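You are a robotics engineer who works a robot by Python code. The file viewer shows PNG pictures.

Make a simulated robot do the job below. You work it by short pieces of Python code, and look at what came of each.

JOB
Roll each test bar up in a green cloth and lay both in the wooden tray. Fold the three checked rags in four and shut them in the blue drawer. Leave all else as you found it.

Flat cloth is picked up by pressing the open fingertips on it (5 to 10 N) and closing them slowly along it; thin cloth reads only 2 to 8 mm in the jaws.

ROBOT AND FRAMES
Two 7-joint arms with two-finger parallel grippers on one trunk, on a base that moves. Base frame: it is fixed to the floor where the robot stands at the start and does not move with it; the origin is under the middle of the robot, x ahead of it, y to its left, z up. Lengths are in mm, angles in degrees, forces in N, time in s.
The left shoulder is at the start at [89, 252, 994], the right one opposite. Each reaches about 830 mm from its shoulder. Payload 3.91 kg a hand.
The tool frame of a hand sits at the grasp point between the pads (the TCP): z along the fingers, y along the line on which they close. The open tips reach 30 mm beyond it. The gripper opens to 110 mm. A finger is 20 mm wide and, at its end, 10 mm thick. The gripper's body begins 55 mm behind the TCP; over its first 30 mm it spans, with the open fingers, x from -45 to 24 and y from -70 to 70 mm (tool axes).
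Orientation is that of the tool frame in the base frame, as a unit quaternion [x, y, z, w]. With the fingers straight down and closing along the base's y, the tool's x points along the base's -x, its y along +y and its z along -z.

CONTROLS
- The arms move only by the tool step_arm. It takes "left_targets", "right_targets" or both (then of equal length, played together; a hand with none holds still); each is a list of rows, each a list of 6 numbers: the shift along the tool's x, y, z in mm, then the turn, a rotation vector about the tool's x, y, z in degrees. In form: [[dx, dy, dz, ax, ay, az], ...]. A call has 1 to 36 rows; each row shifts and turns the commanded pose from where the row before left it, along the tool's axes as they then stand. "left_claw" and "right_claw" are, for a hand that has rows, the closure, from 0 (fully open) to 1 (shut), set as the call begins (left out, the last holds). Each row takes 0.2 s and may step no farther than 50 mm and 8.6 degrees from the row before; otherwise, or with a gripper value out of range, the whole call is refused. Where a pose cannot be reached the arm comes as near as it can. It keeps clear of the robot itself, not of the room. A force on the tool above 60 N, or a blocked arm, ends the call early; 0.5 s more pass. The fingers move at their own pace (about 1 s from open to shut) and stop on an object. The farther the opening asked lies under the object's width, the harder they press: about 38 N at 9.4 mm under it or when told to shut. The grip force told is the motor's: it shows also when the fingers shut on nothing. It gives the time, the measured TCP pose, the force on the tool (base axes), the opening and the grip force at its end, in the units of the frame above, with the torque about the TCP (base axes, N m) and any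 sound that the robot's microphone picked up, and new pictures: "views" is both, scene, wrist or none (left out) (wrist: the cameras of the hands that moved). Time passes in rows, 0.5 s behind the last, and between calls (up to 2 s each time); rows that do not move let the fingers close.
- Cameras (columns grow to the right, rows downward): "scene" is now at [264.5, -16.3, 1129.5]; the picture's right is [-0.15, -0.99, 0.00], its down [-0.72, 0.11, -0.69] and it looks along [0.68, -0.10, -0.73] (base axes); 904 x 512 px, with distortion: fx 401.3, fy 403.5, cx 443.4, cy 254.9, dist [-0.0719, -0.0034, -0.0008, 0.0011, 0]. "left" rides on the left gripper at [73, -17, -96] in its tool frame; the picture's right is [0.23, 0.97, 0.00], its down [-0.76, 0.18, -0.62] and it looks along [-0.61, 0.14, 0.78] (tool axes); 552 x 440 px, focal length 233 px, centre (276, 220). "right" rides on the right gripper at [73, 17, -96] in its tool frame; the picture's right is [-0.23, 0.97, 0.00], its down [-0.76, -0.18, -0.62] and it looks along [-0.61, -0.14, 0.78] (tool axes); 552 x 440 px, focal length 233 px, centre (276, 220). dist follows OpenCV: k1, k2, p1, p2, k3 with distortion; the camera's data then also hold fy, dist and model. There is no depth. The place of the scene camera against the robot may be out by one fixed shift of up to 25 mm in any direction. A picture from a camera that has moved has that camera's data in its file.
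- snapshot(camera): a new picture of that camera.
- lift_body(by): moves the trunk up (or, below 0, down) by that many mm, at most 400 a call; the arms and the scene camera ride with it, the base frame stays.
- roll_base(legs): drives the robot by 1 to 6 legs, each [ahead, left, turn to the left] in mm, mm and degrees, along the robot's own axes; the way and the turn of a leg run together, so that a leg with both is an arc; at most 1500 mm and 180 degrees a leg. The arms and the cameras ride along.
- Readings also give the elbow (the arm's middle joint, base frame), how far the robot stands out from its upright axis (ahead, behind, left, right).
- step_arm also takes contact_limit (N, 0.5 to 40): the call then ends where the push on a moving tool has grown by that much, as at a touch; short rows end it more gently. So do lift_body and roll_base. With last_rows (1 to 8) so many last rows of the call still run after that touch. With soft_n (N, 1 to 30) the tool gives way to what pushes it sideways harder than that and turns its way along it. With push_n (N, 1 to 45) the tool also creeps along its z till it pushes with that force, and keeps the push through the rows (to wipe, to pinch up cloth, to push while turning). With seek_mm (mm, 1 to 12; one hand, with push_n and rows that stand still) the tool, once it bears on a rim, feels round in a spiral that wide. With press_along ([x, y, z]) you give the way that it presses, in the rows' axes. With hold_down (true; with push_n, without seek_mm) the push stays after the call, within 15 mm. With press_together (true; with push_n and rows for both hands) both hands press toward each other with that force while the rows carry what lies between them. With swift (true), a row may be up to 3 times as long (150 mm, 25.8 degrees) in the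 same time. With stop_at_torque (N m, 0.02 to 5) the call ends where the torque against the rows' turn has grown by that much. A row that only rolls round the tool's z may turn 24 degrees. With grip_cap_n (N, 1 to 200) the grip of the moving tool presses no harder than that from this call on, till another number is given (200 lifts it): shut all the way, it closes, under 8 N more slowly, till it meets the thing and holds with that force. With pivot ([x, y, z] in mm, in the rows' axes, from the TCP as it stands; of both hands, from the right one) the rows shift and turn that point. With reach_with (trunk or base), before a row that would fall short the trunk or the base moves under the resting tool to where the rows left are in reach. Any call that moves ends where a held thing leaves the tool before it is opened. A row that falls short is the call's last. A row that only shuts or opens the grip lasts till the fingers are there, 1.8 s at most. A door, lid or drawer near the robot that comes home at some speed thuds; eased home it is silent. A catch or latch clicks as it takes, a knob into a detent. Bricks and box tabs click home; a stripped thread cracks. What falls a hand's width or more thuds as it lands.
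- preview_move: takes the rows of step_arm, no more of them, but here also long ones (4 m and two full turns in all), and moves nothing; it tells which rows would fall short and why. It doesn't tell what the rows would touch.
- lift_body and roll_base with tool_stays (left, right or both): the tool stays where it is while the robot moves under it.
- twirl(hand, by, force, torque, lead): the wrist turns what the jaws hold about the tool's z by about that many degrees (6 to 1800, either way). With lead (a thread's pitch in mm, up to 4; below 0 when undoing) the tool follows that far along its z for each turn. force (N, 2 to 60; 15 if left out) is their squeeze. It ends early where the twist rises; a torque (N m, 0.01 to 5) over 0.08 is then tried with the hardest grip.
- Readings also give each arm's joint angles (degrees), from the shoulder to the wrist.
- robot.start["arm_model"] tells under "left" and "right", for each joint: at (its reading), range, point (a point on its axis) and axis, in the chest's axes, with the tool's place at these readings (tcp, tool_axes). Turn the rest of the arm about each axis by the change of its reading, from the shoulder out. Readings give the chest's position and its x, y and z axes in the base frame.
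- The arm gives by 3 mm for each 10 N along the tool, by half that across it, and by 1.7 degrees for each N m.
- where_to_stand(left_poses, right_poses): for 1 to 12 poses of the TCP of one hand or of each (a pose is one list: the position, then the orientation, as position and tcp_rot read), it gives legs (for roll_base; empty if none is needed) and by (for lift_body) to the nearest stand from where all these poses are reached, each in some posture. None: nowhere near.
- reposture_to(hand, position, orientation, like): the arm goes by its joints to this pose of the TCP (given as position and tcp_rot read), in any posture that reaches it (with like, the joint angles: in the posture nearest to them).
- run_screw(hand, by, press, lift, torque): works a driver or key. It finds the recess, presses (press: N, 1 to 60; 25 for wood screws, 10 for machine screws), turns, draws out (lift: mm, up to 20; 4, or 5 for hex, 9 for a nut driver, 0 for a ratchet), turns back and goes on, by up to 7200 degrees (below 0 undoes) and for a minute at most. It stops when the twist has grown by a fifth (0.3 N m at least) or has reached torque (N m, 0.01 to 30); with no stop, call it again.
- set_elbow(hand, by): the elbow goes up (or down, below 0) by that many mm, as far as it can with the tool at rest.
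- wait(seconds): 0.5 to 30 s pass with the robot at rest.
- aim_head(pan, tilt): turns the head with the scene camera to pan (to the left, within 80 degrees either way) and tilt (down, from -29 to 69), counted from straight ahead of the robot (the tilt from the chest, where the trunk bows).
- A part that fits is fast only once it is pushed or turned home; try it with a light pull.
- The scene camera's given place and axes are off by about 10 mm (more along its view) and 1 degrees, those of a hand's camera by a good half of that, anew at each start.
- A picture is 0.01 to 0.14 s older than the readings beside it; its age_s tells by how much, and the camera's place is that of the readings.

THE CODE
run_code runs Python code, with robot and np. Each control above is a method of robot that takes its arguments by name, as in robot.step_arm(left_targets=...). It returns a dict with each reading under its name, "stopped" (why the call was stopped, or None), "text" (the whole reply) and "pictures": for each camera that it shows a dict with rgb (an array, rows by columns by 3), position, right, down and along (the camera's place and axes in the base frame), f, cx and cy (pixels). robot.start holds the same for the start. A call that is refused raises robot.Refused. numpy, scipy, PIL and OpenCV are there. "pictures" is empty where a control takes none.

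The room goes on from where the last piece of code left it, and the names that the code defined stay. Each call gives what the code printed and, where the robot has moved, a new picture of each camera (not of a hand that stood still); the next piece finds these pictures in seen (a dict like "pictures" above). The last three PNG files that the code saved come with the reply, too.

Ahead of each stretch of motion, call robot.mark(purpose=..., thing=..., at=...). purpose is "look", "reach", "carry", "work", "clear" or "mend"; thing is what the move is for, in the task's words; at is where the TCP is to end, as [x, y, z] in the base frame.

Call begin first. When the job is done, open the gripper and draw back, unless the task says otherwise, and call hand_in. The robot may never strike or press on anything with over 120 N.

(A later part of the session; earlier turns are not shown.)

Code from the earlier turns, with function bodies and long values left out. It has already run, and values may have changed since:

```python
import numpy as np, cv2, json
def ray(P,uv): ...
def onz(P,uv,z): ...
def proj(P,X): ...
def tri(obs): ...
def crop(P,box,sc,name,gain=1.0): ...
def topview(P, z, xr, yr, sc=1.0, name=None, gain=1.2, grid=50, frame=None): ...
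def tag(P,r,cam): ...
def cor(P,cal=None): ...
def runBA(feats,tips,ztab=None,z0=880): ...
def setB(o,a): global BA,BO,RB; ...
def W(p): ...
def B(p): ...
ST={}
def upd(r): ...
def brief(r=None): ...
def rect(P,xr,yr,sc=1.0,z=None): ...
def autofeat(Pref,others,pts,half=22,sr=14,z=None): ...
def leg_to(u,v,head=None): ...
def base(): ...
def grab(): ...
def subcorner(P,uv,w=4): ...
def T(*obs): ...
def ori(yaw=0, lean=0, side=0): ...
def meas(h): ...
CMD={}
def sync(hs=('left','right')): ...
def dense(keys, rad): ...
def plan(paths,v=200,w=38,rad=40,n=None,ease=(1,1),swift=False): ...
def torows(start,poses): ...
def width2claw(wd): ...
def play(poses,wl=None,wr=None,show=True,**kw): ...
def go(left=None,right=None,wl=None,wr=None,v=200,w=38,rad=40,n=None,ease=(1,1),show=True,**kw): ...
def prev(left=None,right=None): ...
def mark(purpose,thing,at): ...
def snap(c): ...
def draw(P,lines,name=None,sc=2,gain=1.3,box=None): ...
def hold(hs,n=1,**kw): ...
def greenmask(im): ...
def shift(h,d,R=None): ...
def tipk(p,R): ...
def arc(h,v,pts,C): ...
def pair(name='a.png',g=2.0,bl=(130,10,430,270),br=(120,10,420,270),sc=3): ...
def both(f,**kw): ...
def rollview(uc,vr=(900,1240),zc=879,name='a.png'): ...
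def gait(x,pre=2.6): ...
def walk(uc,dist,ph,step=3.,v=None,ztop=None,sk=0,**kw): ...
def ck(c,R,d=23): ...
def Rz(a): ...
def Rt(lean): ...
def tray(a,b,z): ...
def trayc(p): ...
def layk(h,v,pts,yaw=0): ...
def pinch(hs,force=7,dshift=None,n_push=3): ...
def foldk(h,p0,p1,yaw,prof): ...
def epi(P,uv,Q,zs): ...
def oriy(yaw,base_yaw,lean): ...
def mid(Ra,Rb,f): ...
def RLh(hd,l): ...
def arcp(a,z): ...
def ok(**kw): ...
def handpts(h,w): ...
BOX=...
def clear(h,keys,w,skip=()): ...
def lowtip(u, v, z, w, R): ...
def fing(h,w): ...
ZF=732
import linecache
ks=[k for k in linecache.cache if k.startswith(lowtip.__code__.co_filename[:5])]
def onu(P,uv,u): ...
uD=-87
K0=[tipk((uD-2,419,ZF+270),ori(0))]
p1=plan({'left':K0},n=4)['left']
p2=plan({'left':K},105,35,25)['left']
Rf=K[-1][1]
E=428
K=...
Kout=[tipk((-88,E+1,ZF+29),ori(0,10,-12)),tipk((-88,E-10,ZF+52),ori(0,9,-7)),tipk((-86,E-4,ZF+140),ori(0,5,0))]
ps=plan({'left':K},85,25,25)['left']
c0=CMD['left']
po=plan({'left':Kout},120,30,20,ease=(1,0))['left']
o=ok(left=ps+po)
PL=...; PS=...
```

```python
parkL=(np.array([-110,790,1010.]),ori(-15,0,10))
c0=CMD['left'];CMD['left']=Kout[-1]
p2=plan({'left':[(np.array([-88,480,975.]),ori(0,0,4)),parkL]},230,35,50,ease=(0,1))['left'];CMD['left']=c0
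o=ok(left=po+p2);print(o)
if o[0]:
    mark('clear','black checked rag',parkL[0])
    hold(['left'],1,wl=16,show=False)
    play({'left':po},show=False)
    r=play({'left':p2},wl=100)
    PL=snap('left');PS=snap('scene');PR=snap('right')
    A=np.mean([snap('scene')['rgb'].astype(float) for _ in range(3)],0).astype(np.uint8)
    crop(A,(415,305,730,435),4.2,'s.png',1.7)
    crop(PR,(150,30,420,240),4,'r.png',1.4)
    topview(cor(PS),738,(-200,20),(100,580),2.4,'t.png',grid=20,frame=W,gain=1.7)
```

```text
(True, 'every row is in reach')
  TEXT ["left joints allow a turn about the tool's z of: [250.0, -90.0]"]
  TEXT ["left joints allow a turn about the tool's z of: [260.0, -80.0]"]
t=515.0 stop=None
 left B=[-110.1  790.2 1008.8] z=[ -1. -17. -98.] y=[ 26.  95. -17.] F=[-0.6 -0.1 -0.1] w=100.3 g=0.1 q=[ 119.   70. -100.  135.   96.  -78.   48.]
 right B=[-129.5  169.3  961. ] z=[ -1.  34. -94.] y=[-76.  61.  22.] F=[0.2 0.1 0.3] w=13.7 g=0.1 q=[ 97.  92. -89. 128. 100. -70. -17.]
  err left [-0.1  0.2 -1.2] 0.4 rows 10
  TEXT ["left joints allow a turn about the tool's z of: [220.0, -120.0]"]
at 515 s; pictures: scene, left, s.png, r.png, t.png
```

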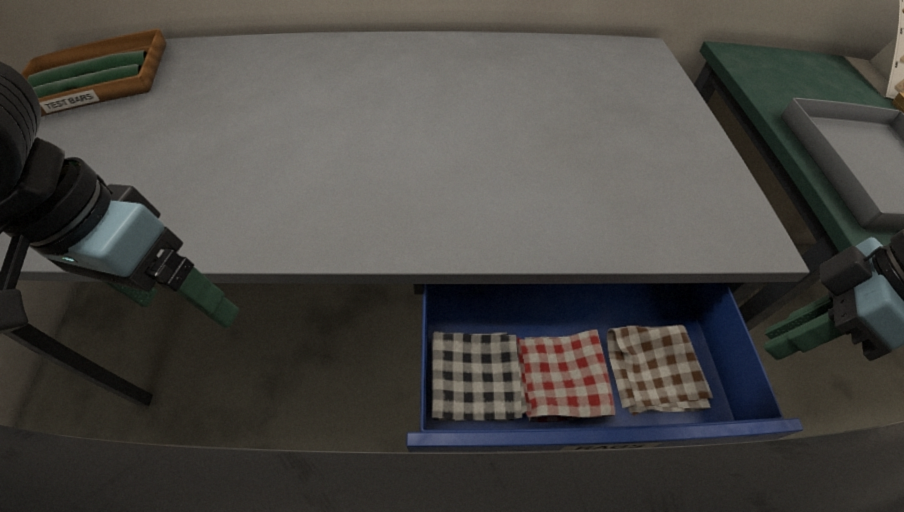

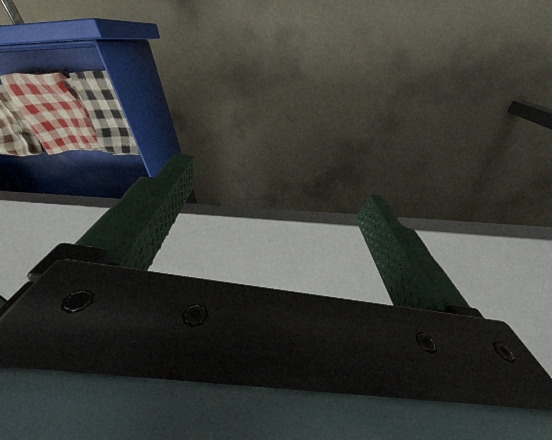

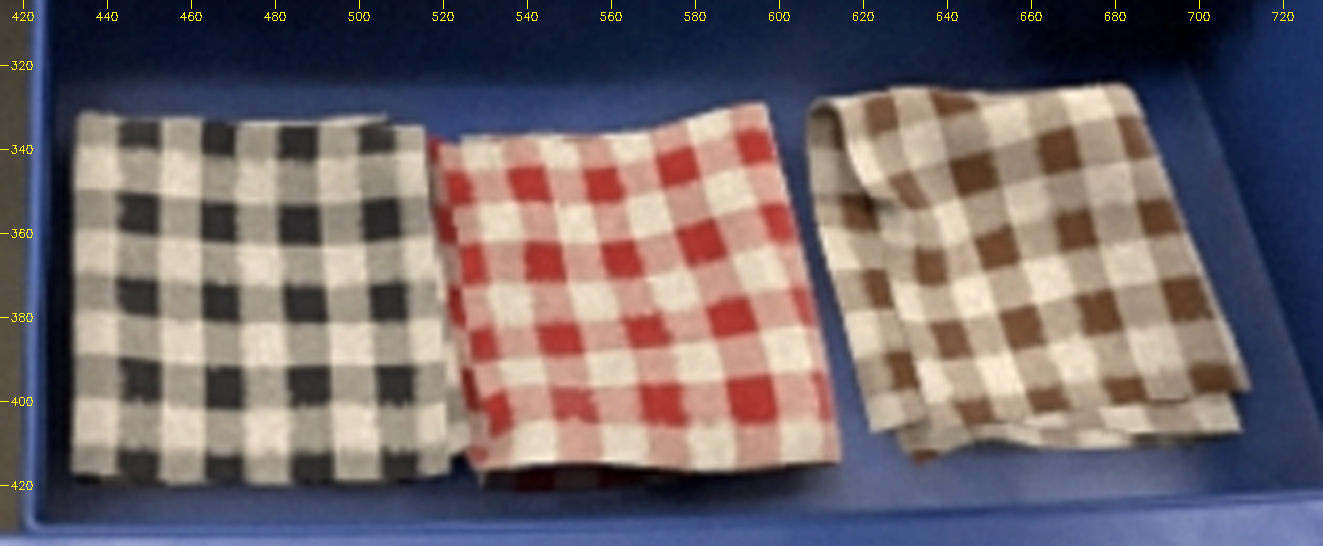

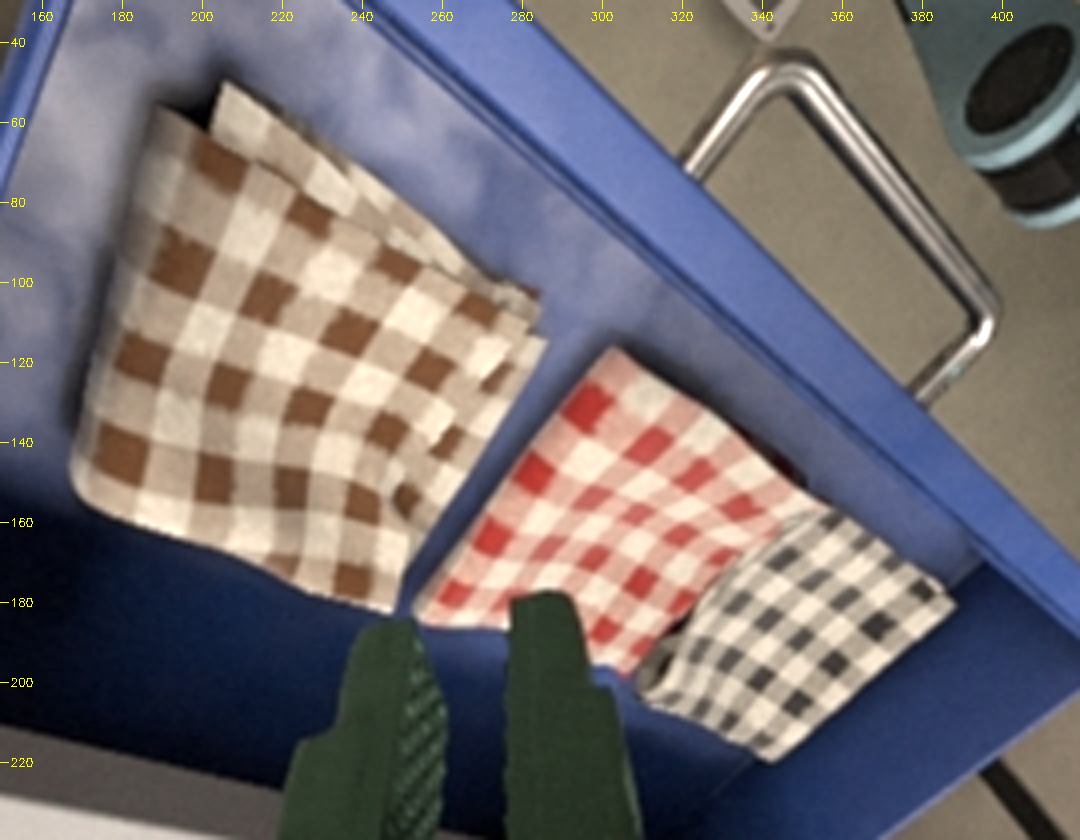

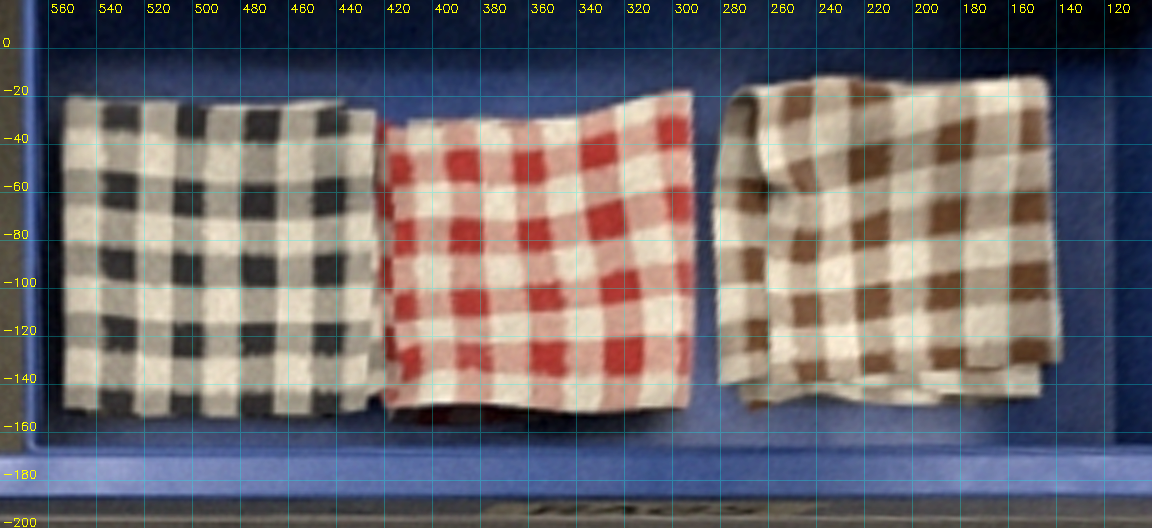

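```python
for n,a,b in [('brown outer fold near',(712,397),(188,55)),('brown inner fold near',(710,407.5),(205,50)),('brown fold far',(683,324.5),(167,148)),('brown loop',(613,328),(248,182)),('brown check on bulge',(624.5,331.5),(237.5,174.5)),('brown check2',(630.5,350),(251,153.5)),('brown inner corner',(621.5,407),(286,114)),('brown low corner',(633,415),(284.5,101.5)),
  ('red fold near',(614.5,414.5),(303,116)),('red fold far',(596.5,329),(252.5,182)),('red end near',(529,416),(355,157)),('red mid',(568.5,383.5),(323,146.5)),('black fold near',(431.5,417),(388.5,180.5)),('black fold far',(433,331),(343,220))]:
    print(n,T((PS,a),(PR,b)))
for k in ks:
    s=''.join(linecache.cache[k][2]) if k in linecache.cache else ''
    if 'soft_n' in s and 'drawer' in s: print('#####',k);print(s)
```

```text
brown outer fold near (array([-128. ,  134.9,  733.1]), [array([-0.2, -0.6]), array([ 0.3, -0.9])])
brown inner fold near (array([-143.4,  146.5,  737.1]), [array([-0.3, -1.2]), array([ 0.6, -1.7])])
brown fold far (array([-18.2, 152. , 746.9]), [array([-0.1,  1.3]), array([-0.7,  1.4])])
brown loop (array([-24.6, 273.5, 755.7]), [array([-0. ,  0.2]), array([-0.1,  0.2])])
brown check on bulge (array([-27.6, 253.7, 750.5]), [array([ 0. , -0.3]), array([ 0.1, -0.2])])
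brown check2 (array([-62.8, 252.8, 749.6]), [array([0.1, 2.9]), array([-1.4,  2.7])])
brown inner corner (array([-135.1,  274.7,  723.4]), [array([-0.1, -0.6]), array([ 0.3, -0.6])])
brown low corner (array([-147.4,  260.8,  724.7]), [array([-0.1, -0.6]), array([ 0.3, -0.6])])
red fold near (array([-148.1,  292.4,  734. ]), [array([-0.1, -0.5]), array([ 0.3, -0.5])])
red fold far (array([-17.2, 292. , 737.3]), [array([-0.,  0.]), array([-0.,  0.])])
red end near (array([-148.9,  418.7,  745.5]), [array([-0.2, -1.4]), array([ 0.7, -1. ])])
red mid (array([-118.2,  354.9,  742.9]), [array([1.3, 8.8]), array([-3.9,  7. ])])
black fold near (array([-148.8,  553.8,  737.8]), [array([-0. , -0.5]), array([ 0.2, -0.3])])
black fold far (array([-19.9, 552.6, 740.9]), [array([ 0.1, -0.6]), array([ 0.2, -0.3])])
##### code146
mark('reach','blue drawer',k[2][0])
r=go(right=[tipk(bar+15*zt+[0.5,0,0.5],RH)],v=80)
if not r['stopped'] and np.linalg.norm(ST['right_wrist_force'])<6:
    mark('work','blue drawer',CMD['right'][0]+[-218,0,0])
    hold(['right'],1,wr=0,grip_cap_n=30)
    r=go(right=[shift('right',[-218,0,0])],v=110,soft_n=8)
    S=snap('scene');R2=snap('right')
at 515 s; pictures: none, as the robot has not moved
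```

```python
Rp=ori(5,-7)
K=[tipk((-62,245,850),ori(15,-7,-4)),tipk((-38,261,785),Rp),tipk((-36,261,738),Rp)]
ps=plan({'right':K},130,35,30)['right'];o=ok(right=ps);print(o,clear('right',K,14))
if o[0]:
    mark('work','brown checked rag',K[-1][0])
    play({'right':ps},show=False)
    r=hold(['right'],3,push_n=4)
    PR=snap('right');crop(PR,(60,0,420,300),3,'r.png',1.5)
```

```text
(True, 'every row is in reach') {'front': 39, 'bench': 1, 'wl': 223, 'wr': 79, 'bar': 94}
  TEXT ["right joints allow a turn about the tool's z of: [120.0, -250.0]"]
t=518.7 stop=None
 left B=[-110.2  790.1 1008.8] z=[ -0. -17. -99.] y=[ 26.  95. -17.] F=[-0.7  0.  -0.1] w=100.3 g=0.1 q=[ 119.   70. -100.  135.   96.  -78.   49.]
 right B=[-40.9 260.6 766.5] z=[ 11.  -0. -99.] y=[ -9. 100.  -1.] F=[-0.  -0.2  2.5] w=13.7 g=0.2 q=[ 81.  54. -98. 109.  56. -65.  59.]
  err right [0. 0. 0.] 0.0 rows 3
  TEXT ["right joints allow a turn about the tool's z of: [120.0, -250.0]"]
at 519 s; pictures: scene, right, r.png
```

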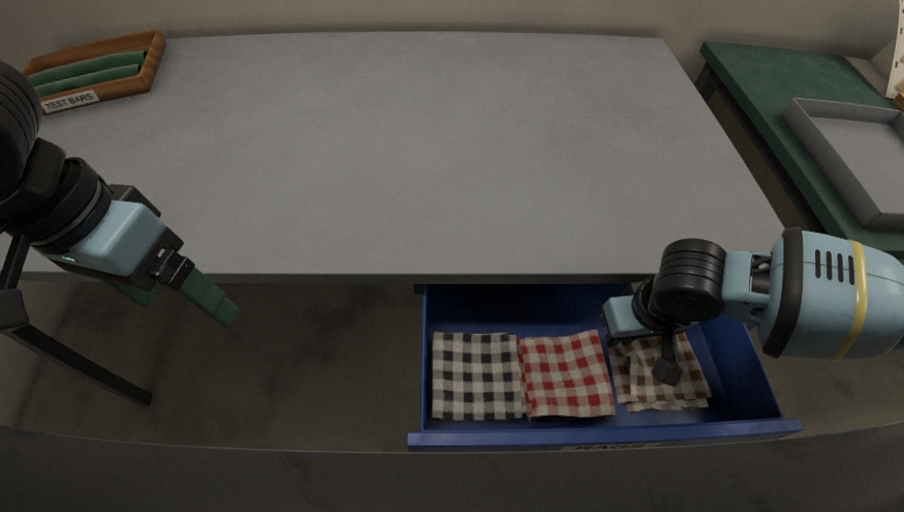

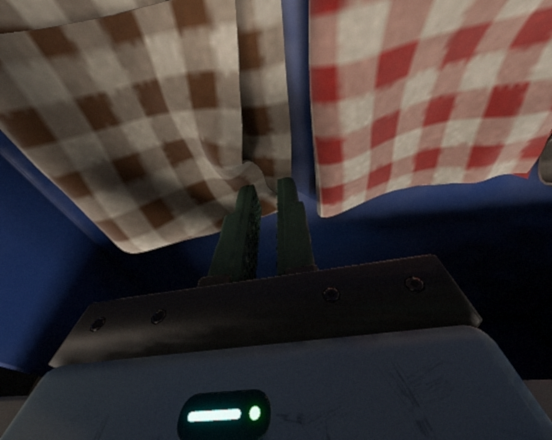

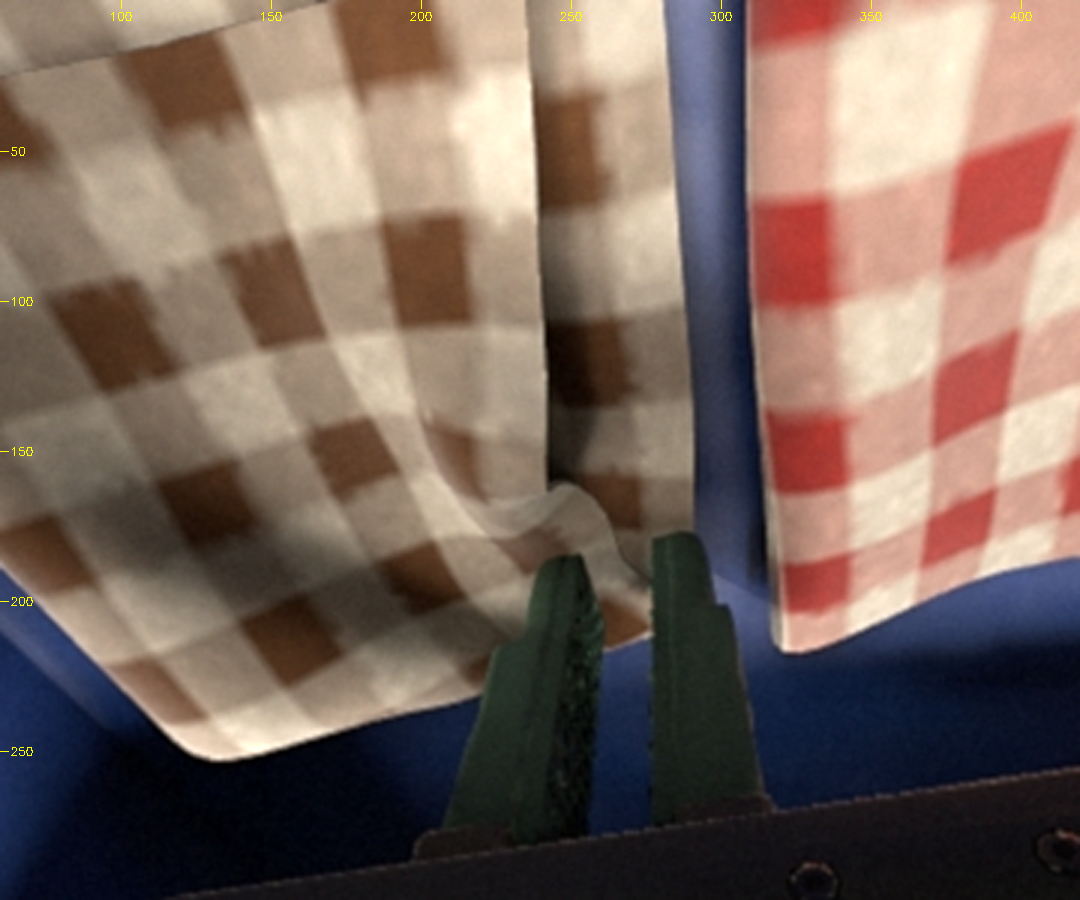

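```python
K=[tipk((-42,261,775),ori(5,-8)),tipk((-75,263,870),ori(20,-8,-8)),(np.array([-120,268,945.]),ori(52,-3,-24))]
ps=plan({'right':K},170,35,30)['right'];o=ok(right=ps);print(o,clear('right',K,14))
if o[0]:
    mark('reach','blue drawer',[-249,321,766])
    r=play({'right':ps})
    PR=snap('right');PS=snap('scene')
    A=np.mean([snap('scene')['rgb'].astype(float) for _ in range(3)],0).astype(np.uint8)
    crop(A,(520,305,730,435),5,'s.png',1.7)
    crop(PR,(110,0,420,240),3.6,'r.png',1.4)
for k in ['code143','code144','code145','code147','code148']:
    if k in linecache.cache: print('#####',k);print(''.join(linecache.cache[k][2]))
```

```text
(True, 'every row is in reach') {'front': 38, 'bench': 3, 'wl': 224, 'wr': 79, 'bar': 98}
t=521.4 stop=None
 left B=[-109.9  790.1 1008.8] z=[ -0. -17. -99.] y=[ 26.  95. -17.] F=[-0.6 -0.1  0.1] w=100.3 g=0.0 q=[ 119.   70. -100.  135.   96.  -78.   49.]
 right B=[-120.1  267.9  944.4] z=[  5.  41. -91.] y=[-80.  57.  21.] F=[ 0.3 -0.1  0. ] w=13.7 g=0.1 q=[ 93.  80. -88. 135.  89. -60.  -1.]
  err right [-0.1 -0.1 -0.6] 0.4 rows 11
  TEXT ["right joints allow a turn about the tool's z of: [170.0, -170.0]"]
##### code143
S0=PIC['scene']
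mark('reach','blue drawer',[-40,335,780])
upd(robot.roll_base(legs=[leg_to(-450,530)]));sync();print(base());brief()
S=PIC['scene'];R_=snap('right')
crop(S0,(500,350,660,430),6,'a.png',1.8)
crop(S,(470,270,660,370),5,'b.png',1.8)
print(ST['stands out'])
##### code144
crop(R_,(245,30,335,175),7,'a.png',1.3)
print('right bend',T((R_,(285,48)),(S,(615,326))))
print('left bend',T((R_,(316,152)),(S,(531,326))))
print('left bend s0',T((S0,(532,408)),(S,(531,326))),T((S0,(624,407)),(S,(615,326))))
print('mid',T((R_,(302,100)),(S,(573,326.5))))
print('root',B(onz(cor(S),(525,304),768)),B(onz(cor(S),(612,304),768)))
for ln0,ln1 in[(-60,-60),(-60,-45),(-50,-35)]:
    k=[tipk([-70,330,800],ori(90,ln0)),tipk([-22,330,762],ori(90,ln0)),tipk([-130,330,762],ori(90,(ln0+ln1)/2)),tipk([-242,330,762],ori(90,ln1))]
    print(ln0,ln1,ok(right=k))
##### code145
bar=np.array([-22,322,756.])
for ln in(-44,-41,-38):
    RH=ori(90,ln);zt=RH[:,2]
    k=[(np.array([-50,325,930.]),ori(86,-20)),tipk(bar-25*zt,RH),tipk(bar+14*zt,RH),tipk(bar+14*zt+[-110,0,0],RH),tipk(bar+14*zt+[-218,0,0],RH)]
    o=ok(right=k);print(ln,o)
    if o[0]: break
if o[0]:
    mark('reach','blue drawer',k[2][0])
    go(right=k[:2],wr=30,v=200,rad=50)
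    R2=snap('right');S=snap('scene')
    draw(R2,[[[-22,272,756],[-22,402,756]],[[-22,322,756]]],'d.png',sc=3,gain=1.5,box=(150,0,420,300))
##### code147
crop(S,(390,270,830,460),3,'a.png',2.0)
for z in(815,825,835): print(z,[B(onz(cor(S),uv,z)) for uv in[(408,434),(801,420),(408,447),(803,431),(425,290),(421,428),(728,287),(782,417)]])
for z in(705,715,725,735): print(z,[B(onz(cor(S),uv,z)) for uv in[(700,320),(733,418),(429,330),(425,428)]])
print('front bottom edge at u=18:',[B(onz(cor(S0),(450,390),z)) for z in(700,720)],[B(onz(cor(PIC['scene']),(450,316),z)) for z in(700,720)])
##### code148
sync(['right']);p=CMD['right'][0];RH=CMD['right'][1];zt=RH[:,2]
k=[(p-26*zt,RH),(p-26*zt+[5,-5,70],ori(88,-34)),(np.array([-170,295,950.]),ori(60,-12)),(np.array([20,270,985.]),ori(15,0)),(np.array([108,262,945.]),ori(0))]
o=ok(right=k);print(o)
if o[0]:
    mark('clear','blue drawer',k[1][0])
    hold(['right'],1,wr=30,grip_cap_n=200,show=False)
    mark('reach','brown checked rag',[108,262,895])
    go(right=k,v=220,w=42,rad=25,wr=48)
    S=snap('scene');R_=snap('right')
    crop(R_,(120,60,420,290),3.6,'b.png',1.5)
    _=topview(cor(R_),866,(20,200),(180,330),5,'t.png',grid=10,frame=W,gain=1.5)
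at 521 s; pictures: scene, right, s.png, r.png
```

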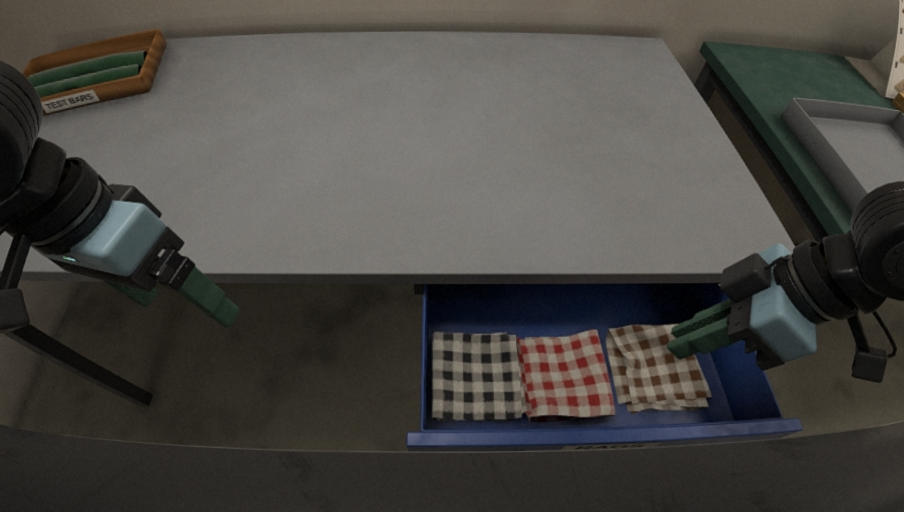

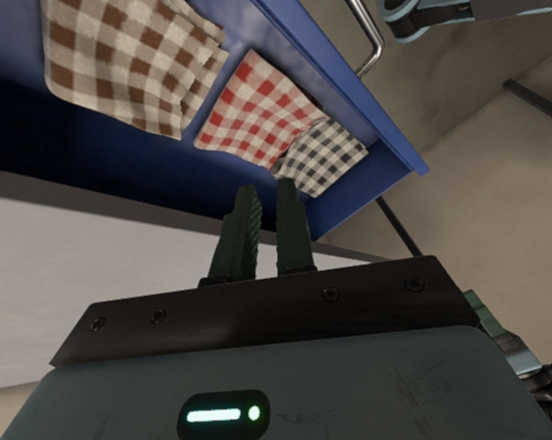

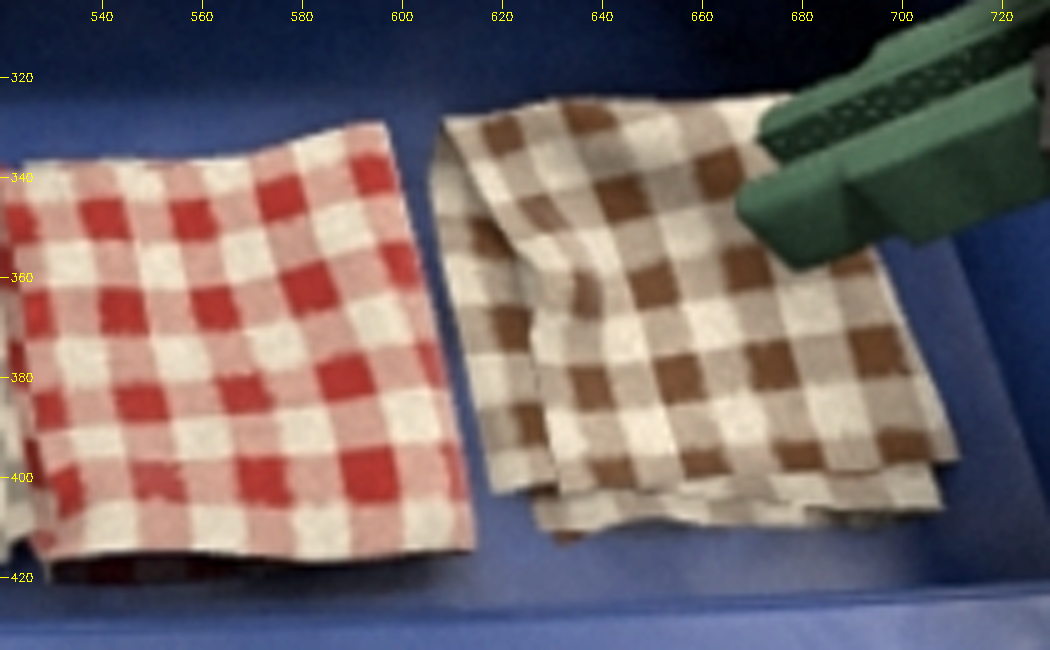

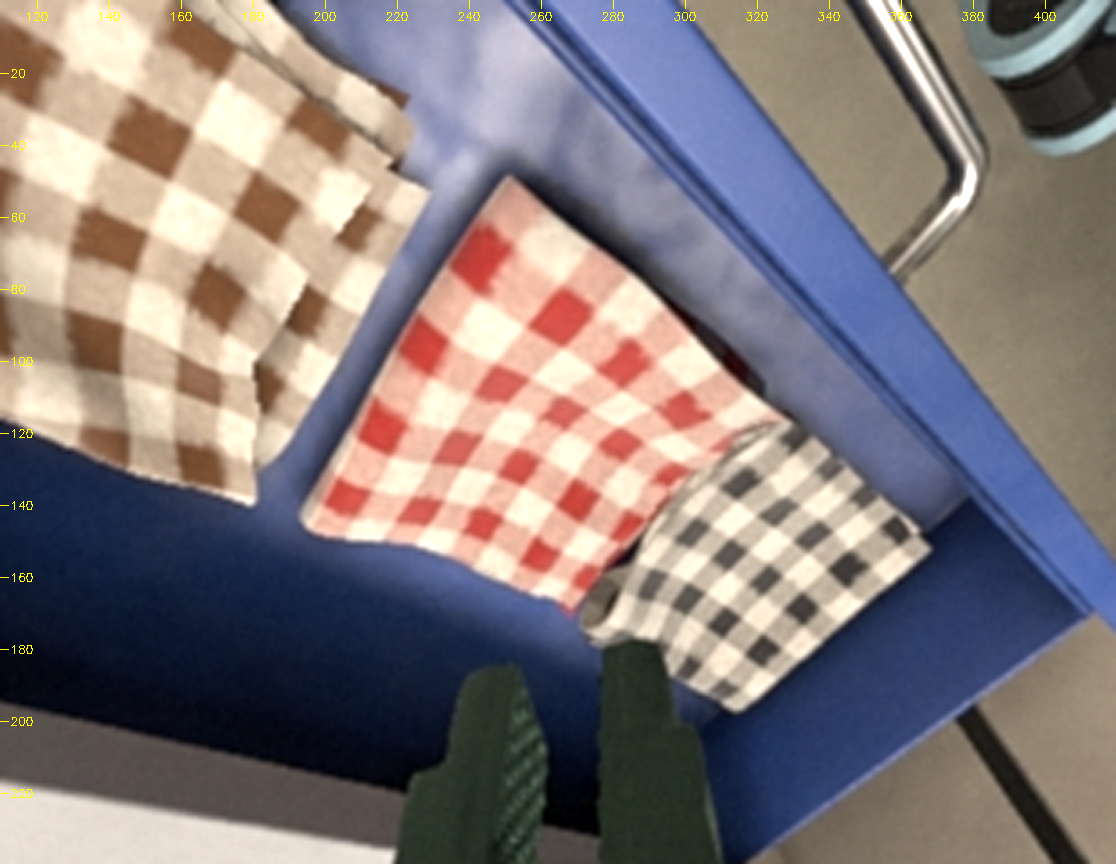

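```python
print(T((PS,(608,327.5)),(PR,(180.5,140))),T((PS,(620,331.5)),(PR,(166,130))))
RH=ori(90,-44);zt=RH[:,2];pH=np.array([-249.2,321.3,766.])
K=[(np.array([-225,275,900.]),ori(80,-10,-45)),(np.array([-268,290,822.]),ori(90,-30,-40)),(pH-26*zt,RH)]
ps=plan({'right':K},150,38,20)['right'];print(len(ps));prev(right=ps)
print(clear('right',K,30))
print(ok(right=ps+[(pH,RH),(pH+[110,0,0.6],RH),(pH+[219,0,1.3],RH),(pH+[219,0,1.3]-40*zt,RH)]))
draw(PR,[[[-240,272,756],[-240,402,756]],[[-202,90,832],[-202,580,832],[-182,580,832],[-182,90,832]]],'d.png',sc=2.5 if False else 3,gain=1.4,box=(200,0,460,200));
```

```text
(array([-18.2, 275.8, 744.4]), [array([-0. ,  0.1]), array([-0.1,  0.1])]) (array([-23.6, 256.9, 743.3]), [array([ 0.1, -0.6]), array([ 0.5, -0.7])])
17
every row is in reach
{'front': 14, 'bench': 114, 'wl': 210, 'wr': 91, 'bar': 11}
(True, 'every row is in reach')
at 521 s; pictures: scene, d.png
```

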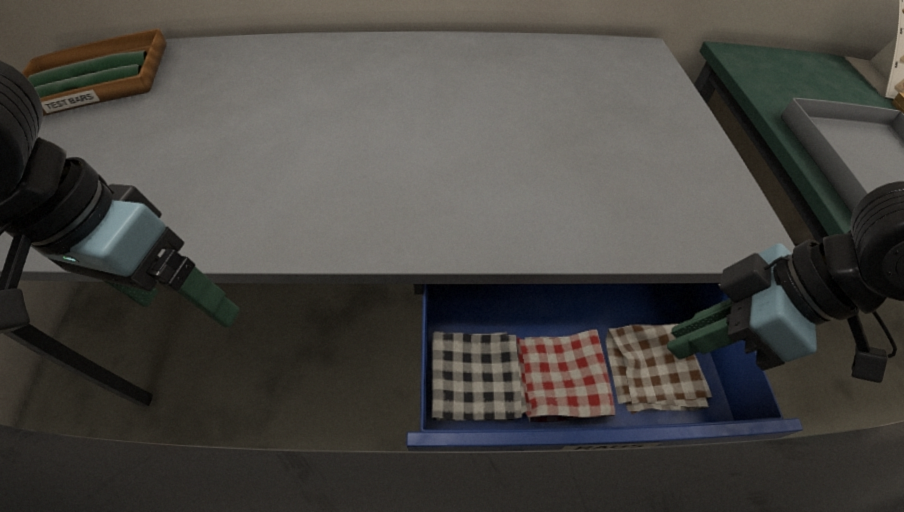

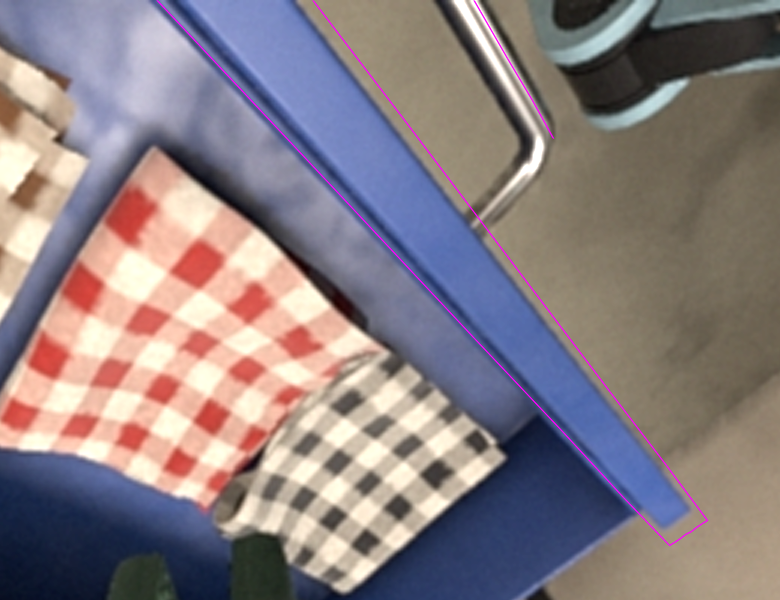

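```python
mark('reach','blue drawer',pH)
r=play({'right':ps},wr=30)
PR=snap('right')
draw(PR,[[[-240,272,756],[-240,402,756]]]+fing('right',30),'d.png',sc=3,gain=1.5,box=(150,0,420,300));
```

```text
t=527.5 stop=None
 left B=[-110.   790.1 1008.9] z=[ -0. -17. -99.] y=[ 26.  95. -17.] F=[-0.7 -0.1  0.1] w=100.3 g=0.0 q=[ 120.   70. -100.  135.   96.  -78.   49.]
 right B=[-266.7  321.6  783.6] z=[ 69.   0. -72.] y=[-72.   0. -69.] F=[ 1.4 -0.9  0.3] w=29.6 g=0.1 q=[  33.   55. -102.  140.  -41.  -90.   10.]
  err right [ 0.6  0.3 -1.1] 0.2 rows 17
  TEXT ["right joints allow a turn about the tool's z of: [190.0, -210.0]"]
at 527 s; pictures: scene, right, d.png
```

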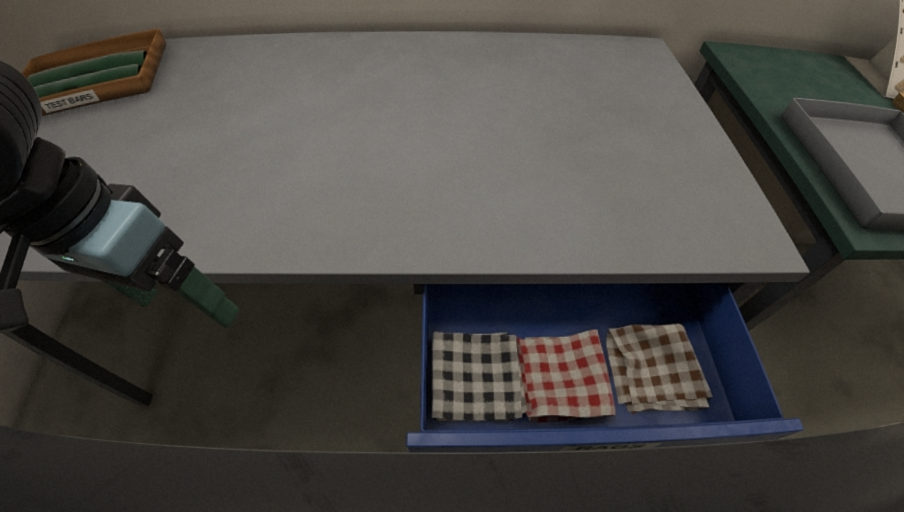

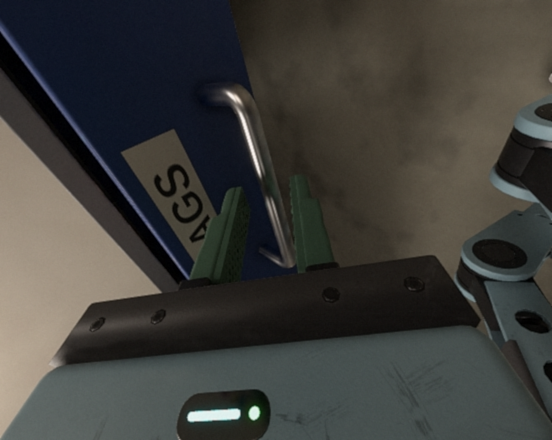

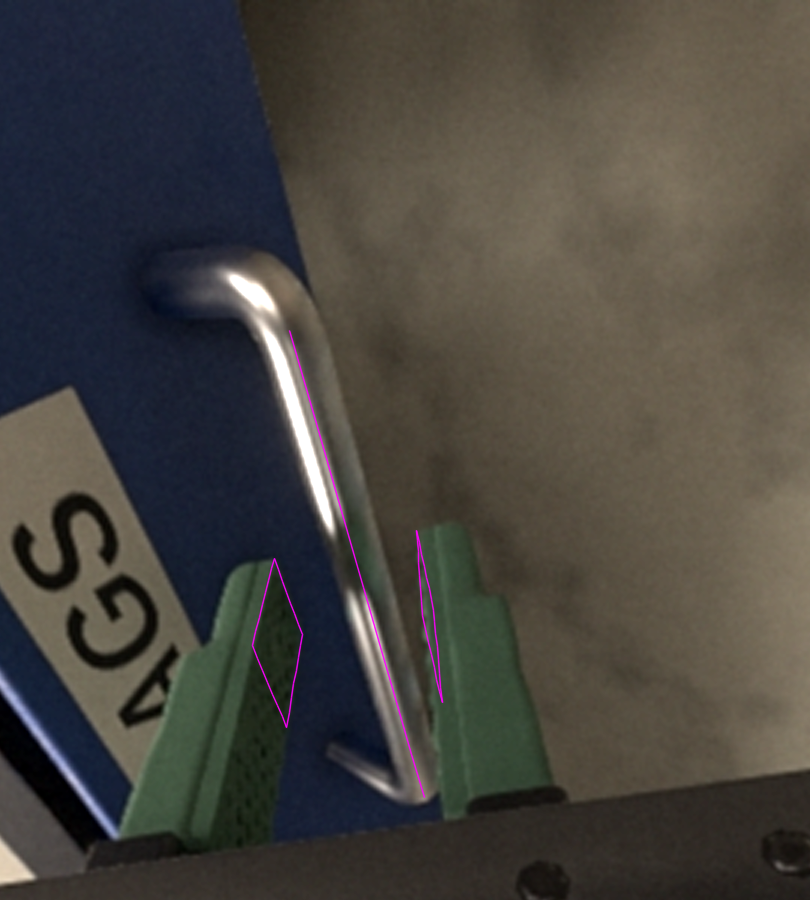

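```python
r=go(right=[(pH+[0,0,0.5],RH)],v=80,show=False)
if not r['stopped'] and np.linalg.norm(ST['right_wrist_force'])<6:
    mark('work','blue drawer',pH+[218,0,1])
    hold(['right'],1,wr=0,grip_cap_n=30)
    r=go(right=[shift('right',[200,0,1])],v=110,soft_n=8)
    if not r['stopped']:
        r=play({'right':[shift('right',[d,0,0]) for d in(5,9,13,16,19,22,24,26)]},contact_limit=12)
    PS=snap('scene');PR=snap('right')
    crop(PS,(390,250,830,400),3,'s.png',2.0)
```

```text
TEXT ["right joints allow a turn about the tool's z of: [230.0, -210.0]"]
t=529.5 stop=None
 left B=[-109.9  790.  1008.7] z=[ -0. -17. -99.] y=[ 26.  95. -17.] F=[-0.7 -0.1 -0.1] w=100.3 g=0.0 q=[ 120.   70. -100.  135.   96.  -78.   49.]
 right B=[-248.7  321.3  765.5] z=[ 70.  -0. -72.] y=[-72.  -0. -70.] F=[ 1.9 -0.9  0.5] w=11.8 g=30.5 q=[  36.   54. -102.  136.  -38.  -87.   11.]
  err right [ 0.5 -0.  -1. ] 0.2 rows 1
  TEXT ["right joints allow a turn about the tool's z of: [230.0, -210.0]"]
t=532.2 stop=None
 left B=[-110.3  789.9 1008.8] z=[ -0. -17. -99.] y=[ 26.  95. -17.] F=[-0.7 -0.1 -0.1] w=100.3 g=0.1 q=[ 120.   70. -100.  135.   96.  -78.   49.]
 right B=[-49.6 321.4 766.7] z=[ 69.  -0. -72.] y=[-72.  -0. -69.] F=[-1.3 -1.6  3.5] w=11.8 g=30.2 q=[ 54.  50. -85. 120.  -7. -70.  -1.]
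  err right [0. 0. 0.] 0.0 rows 11
  TEXT ["right joints allow a turn about the tool's z of: [260.0, -210.0]"]
t=534.4 stop=stopped in row 8 (right hand): the force on the tool changed by as much as was asked; the commanded pose now lies on the row's line, as far along as the tool got
 left B=[-110.6  790.1 1009.1] z=[ -0. -17. -99.] y=[ 26.  95. -17.] F=[-0.7 -0.2 -0.2] w=100.3 g=0.1 q=[ 120.   70. -100.  135.   96.  -78.   49.]
 right B=[-31.5 321.4 766.8] z=[ 69.   0. -72.] y=[-72.  -0. -69.] F=[-2.4 -2.3  3.6] w=11.8 g=30.7 q=[ 55.  49. -84. 118.  -4. -68.  -2.]
 heard: thud
  err right [0. 0. 0.] 0.0 rows 8
  TEXT ["right joints allow a turn about the tool's z of: [250.0, -210.0]", 'heard: thud', "stopped in row 8 (right hand): the force on the tool changed by as much as was asked; the commanded pose now lies on the row's line, as far along as the tool got"]
at 534 s; pictures: scene, right, s.png
```

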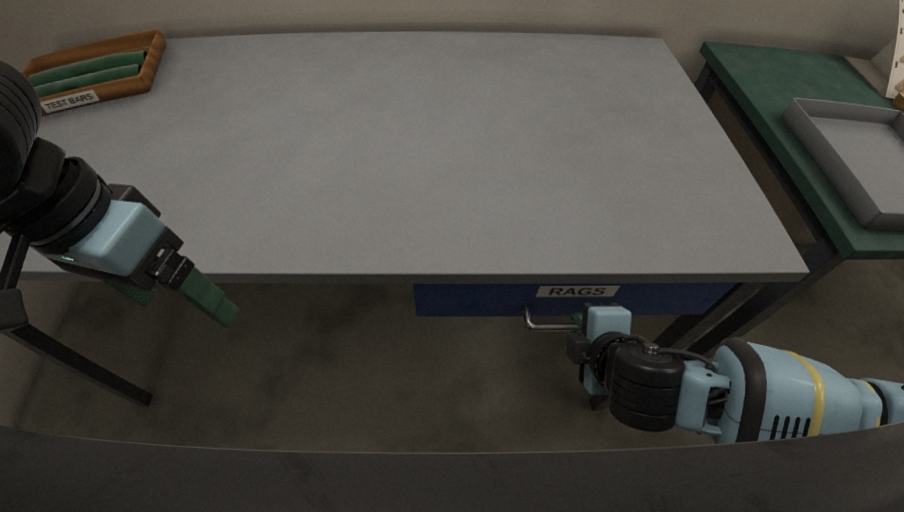

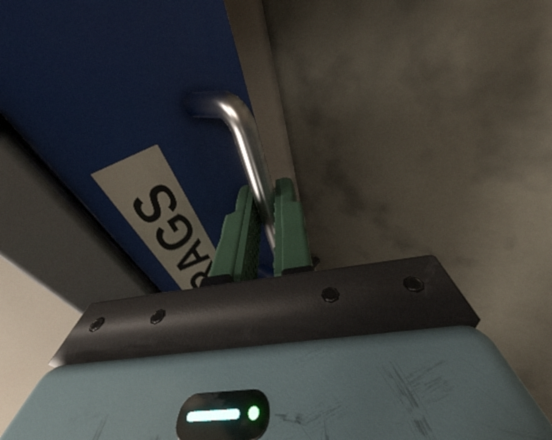

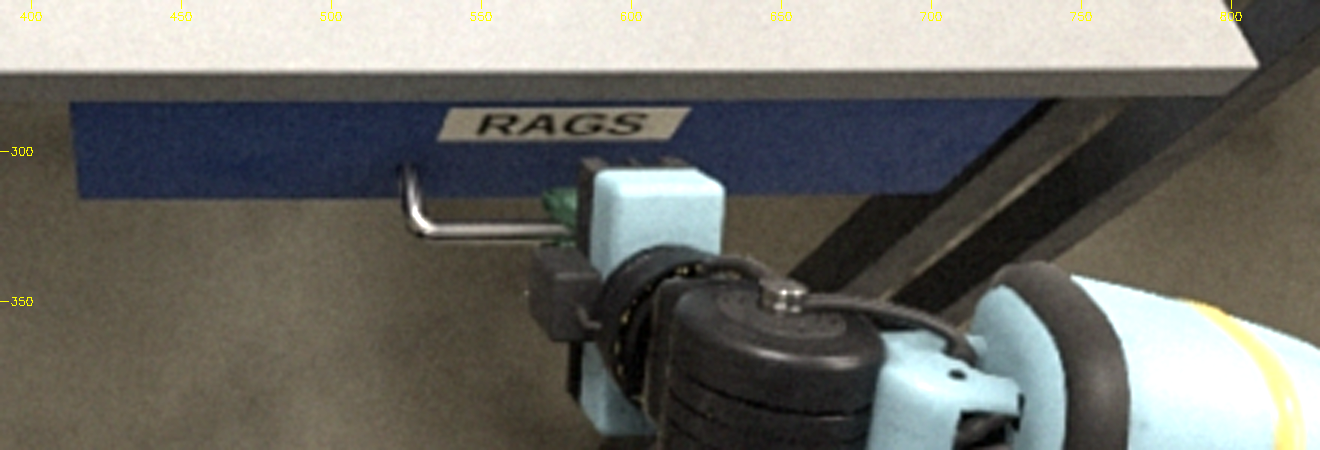

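```python
sync(['right']);p=CMD['right'][0];R0=CMD['right'][1]
BOX.clear();BOX.update({'bench':([5,0,833],[690,1525,862.5]),'front':([16,90,712],[36,580,833])})
fin=(np.array([-130,265,975.]),ori(55,-5,-14))
K=[(p-34*zt,R0),(p-34*zt+[-30,-12,55],ori(86,-35,-3)),fin]
ps=plan({'right':K},180,35,25)['right'];o=ok(right=ps);print(len(ps),o,clear('right',K,30))
if o[0]:
    mark('clear','blue drawer',fin[0])
    hold(['right'],1,wr=30,grip_cap_n=200,show=False)
    play({'right':ps[:4]},show=False)
    r=play({'right':ps[4:]},wr=100)
    PS=snap('scene');PR=snap('right');PL=snap('left')
    crop(PS,(390,250,830,400),3,'s.png',2.0)
    A=np.mean([snap('scene')['rgb'].astype(float) for _ in range(4)],0).astype(np.uint8)
    crop(A,(0,15,190,140),6,'a.png',1.6)
```

```text
12 (True, 'every row is in reach') {'bench': 29, 'front': 14}
  TEXT ["right joints allow a turn about the tool's z of: [250.0, -210.0]"]
  TEXT ["right joints allow a turn about the tool's z of: [260.0, -210.0]"]
t=538.8 stop=None
 left B=[-109.9  790.  1008.7] z=[ -1. -17. -99.] y=[ 26.  95. -17.] F=[-0.7 -0.2  0. ] w=100.3 g=0.1 q=[ 119.   70. -100.  135.   96.  -78.   49.]
 right B=[-131.   265.   973.6] z=[  9.  24. -97.] y=[-83.  56.   6.] F=[ 0.2 -0.   0.3] w=99.9 g=0.1 q=[ 72.  77. -58. 142.  82. -78.   7.]
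  err right [-1.  -0.  -1.4] 0.4 rows 8
  TEXT ["right joints allow a turn about the tool's z of: [160.0, -180.0]"]
at 539 s; pictures: scene, right, s.png, a.png
```

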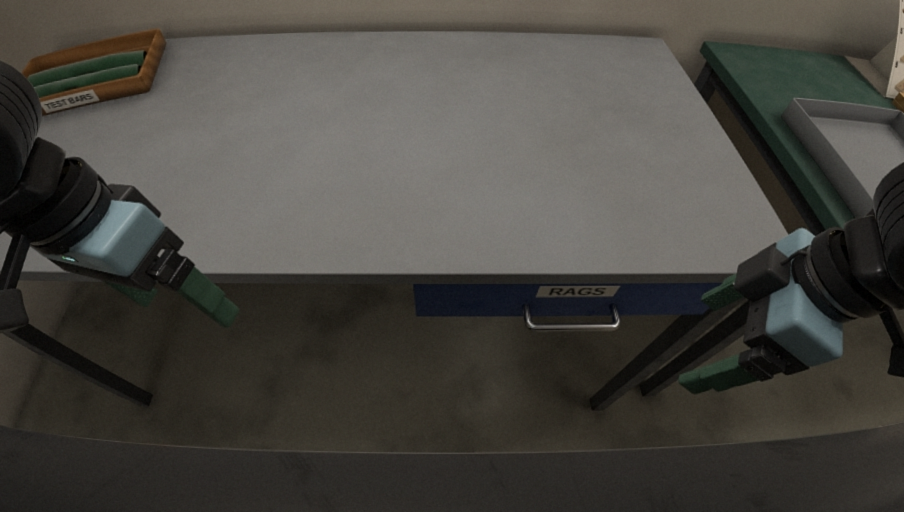

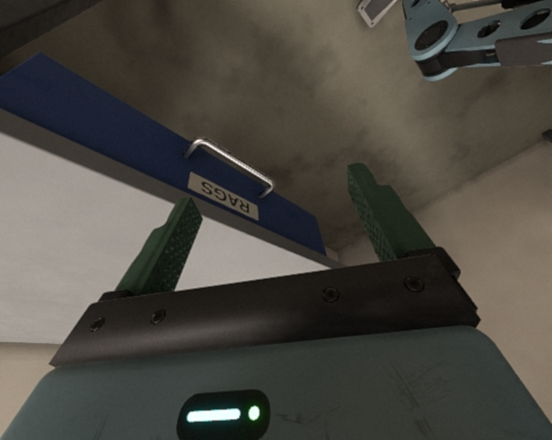

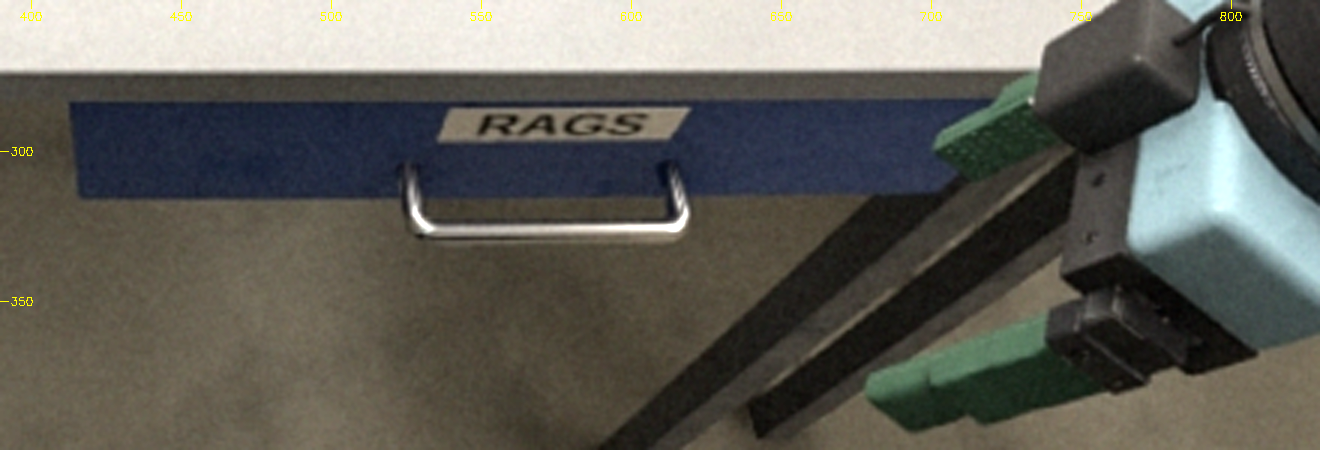

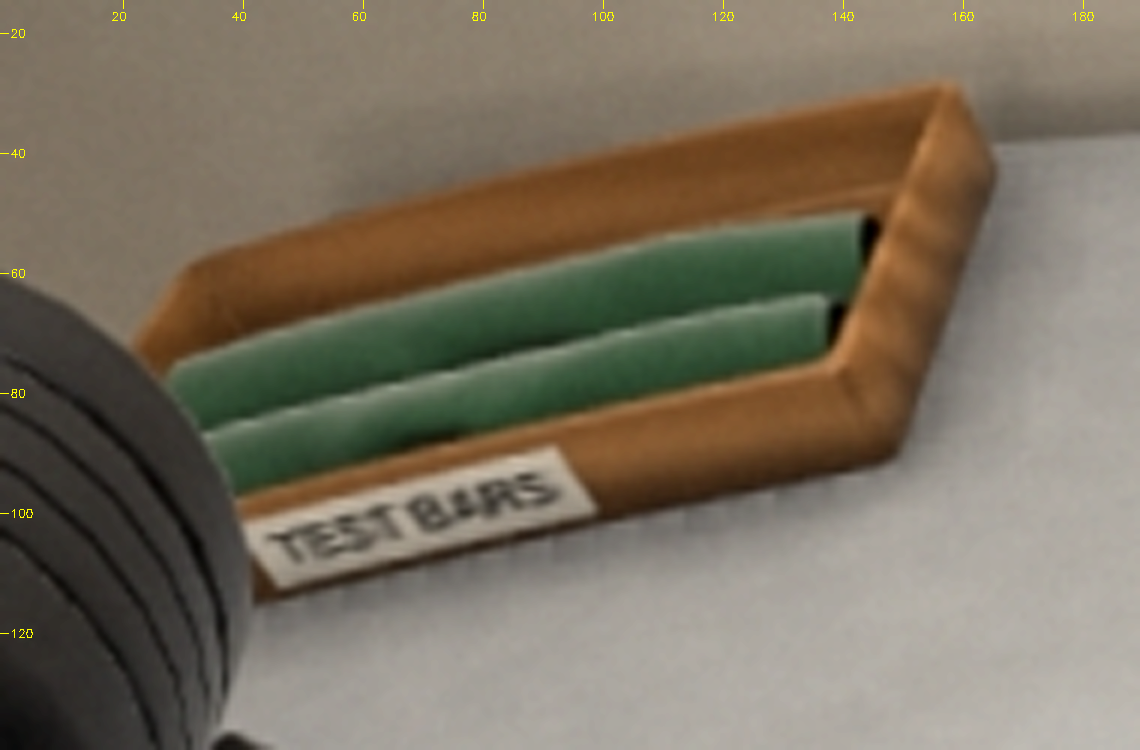

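Request:
hand_in()

```text
Handed in.
```

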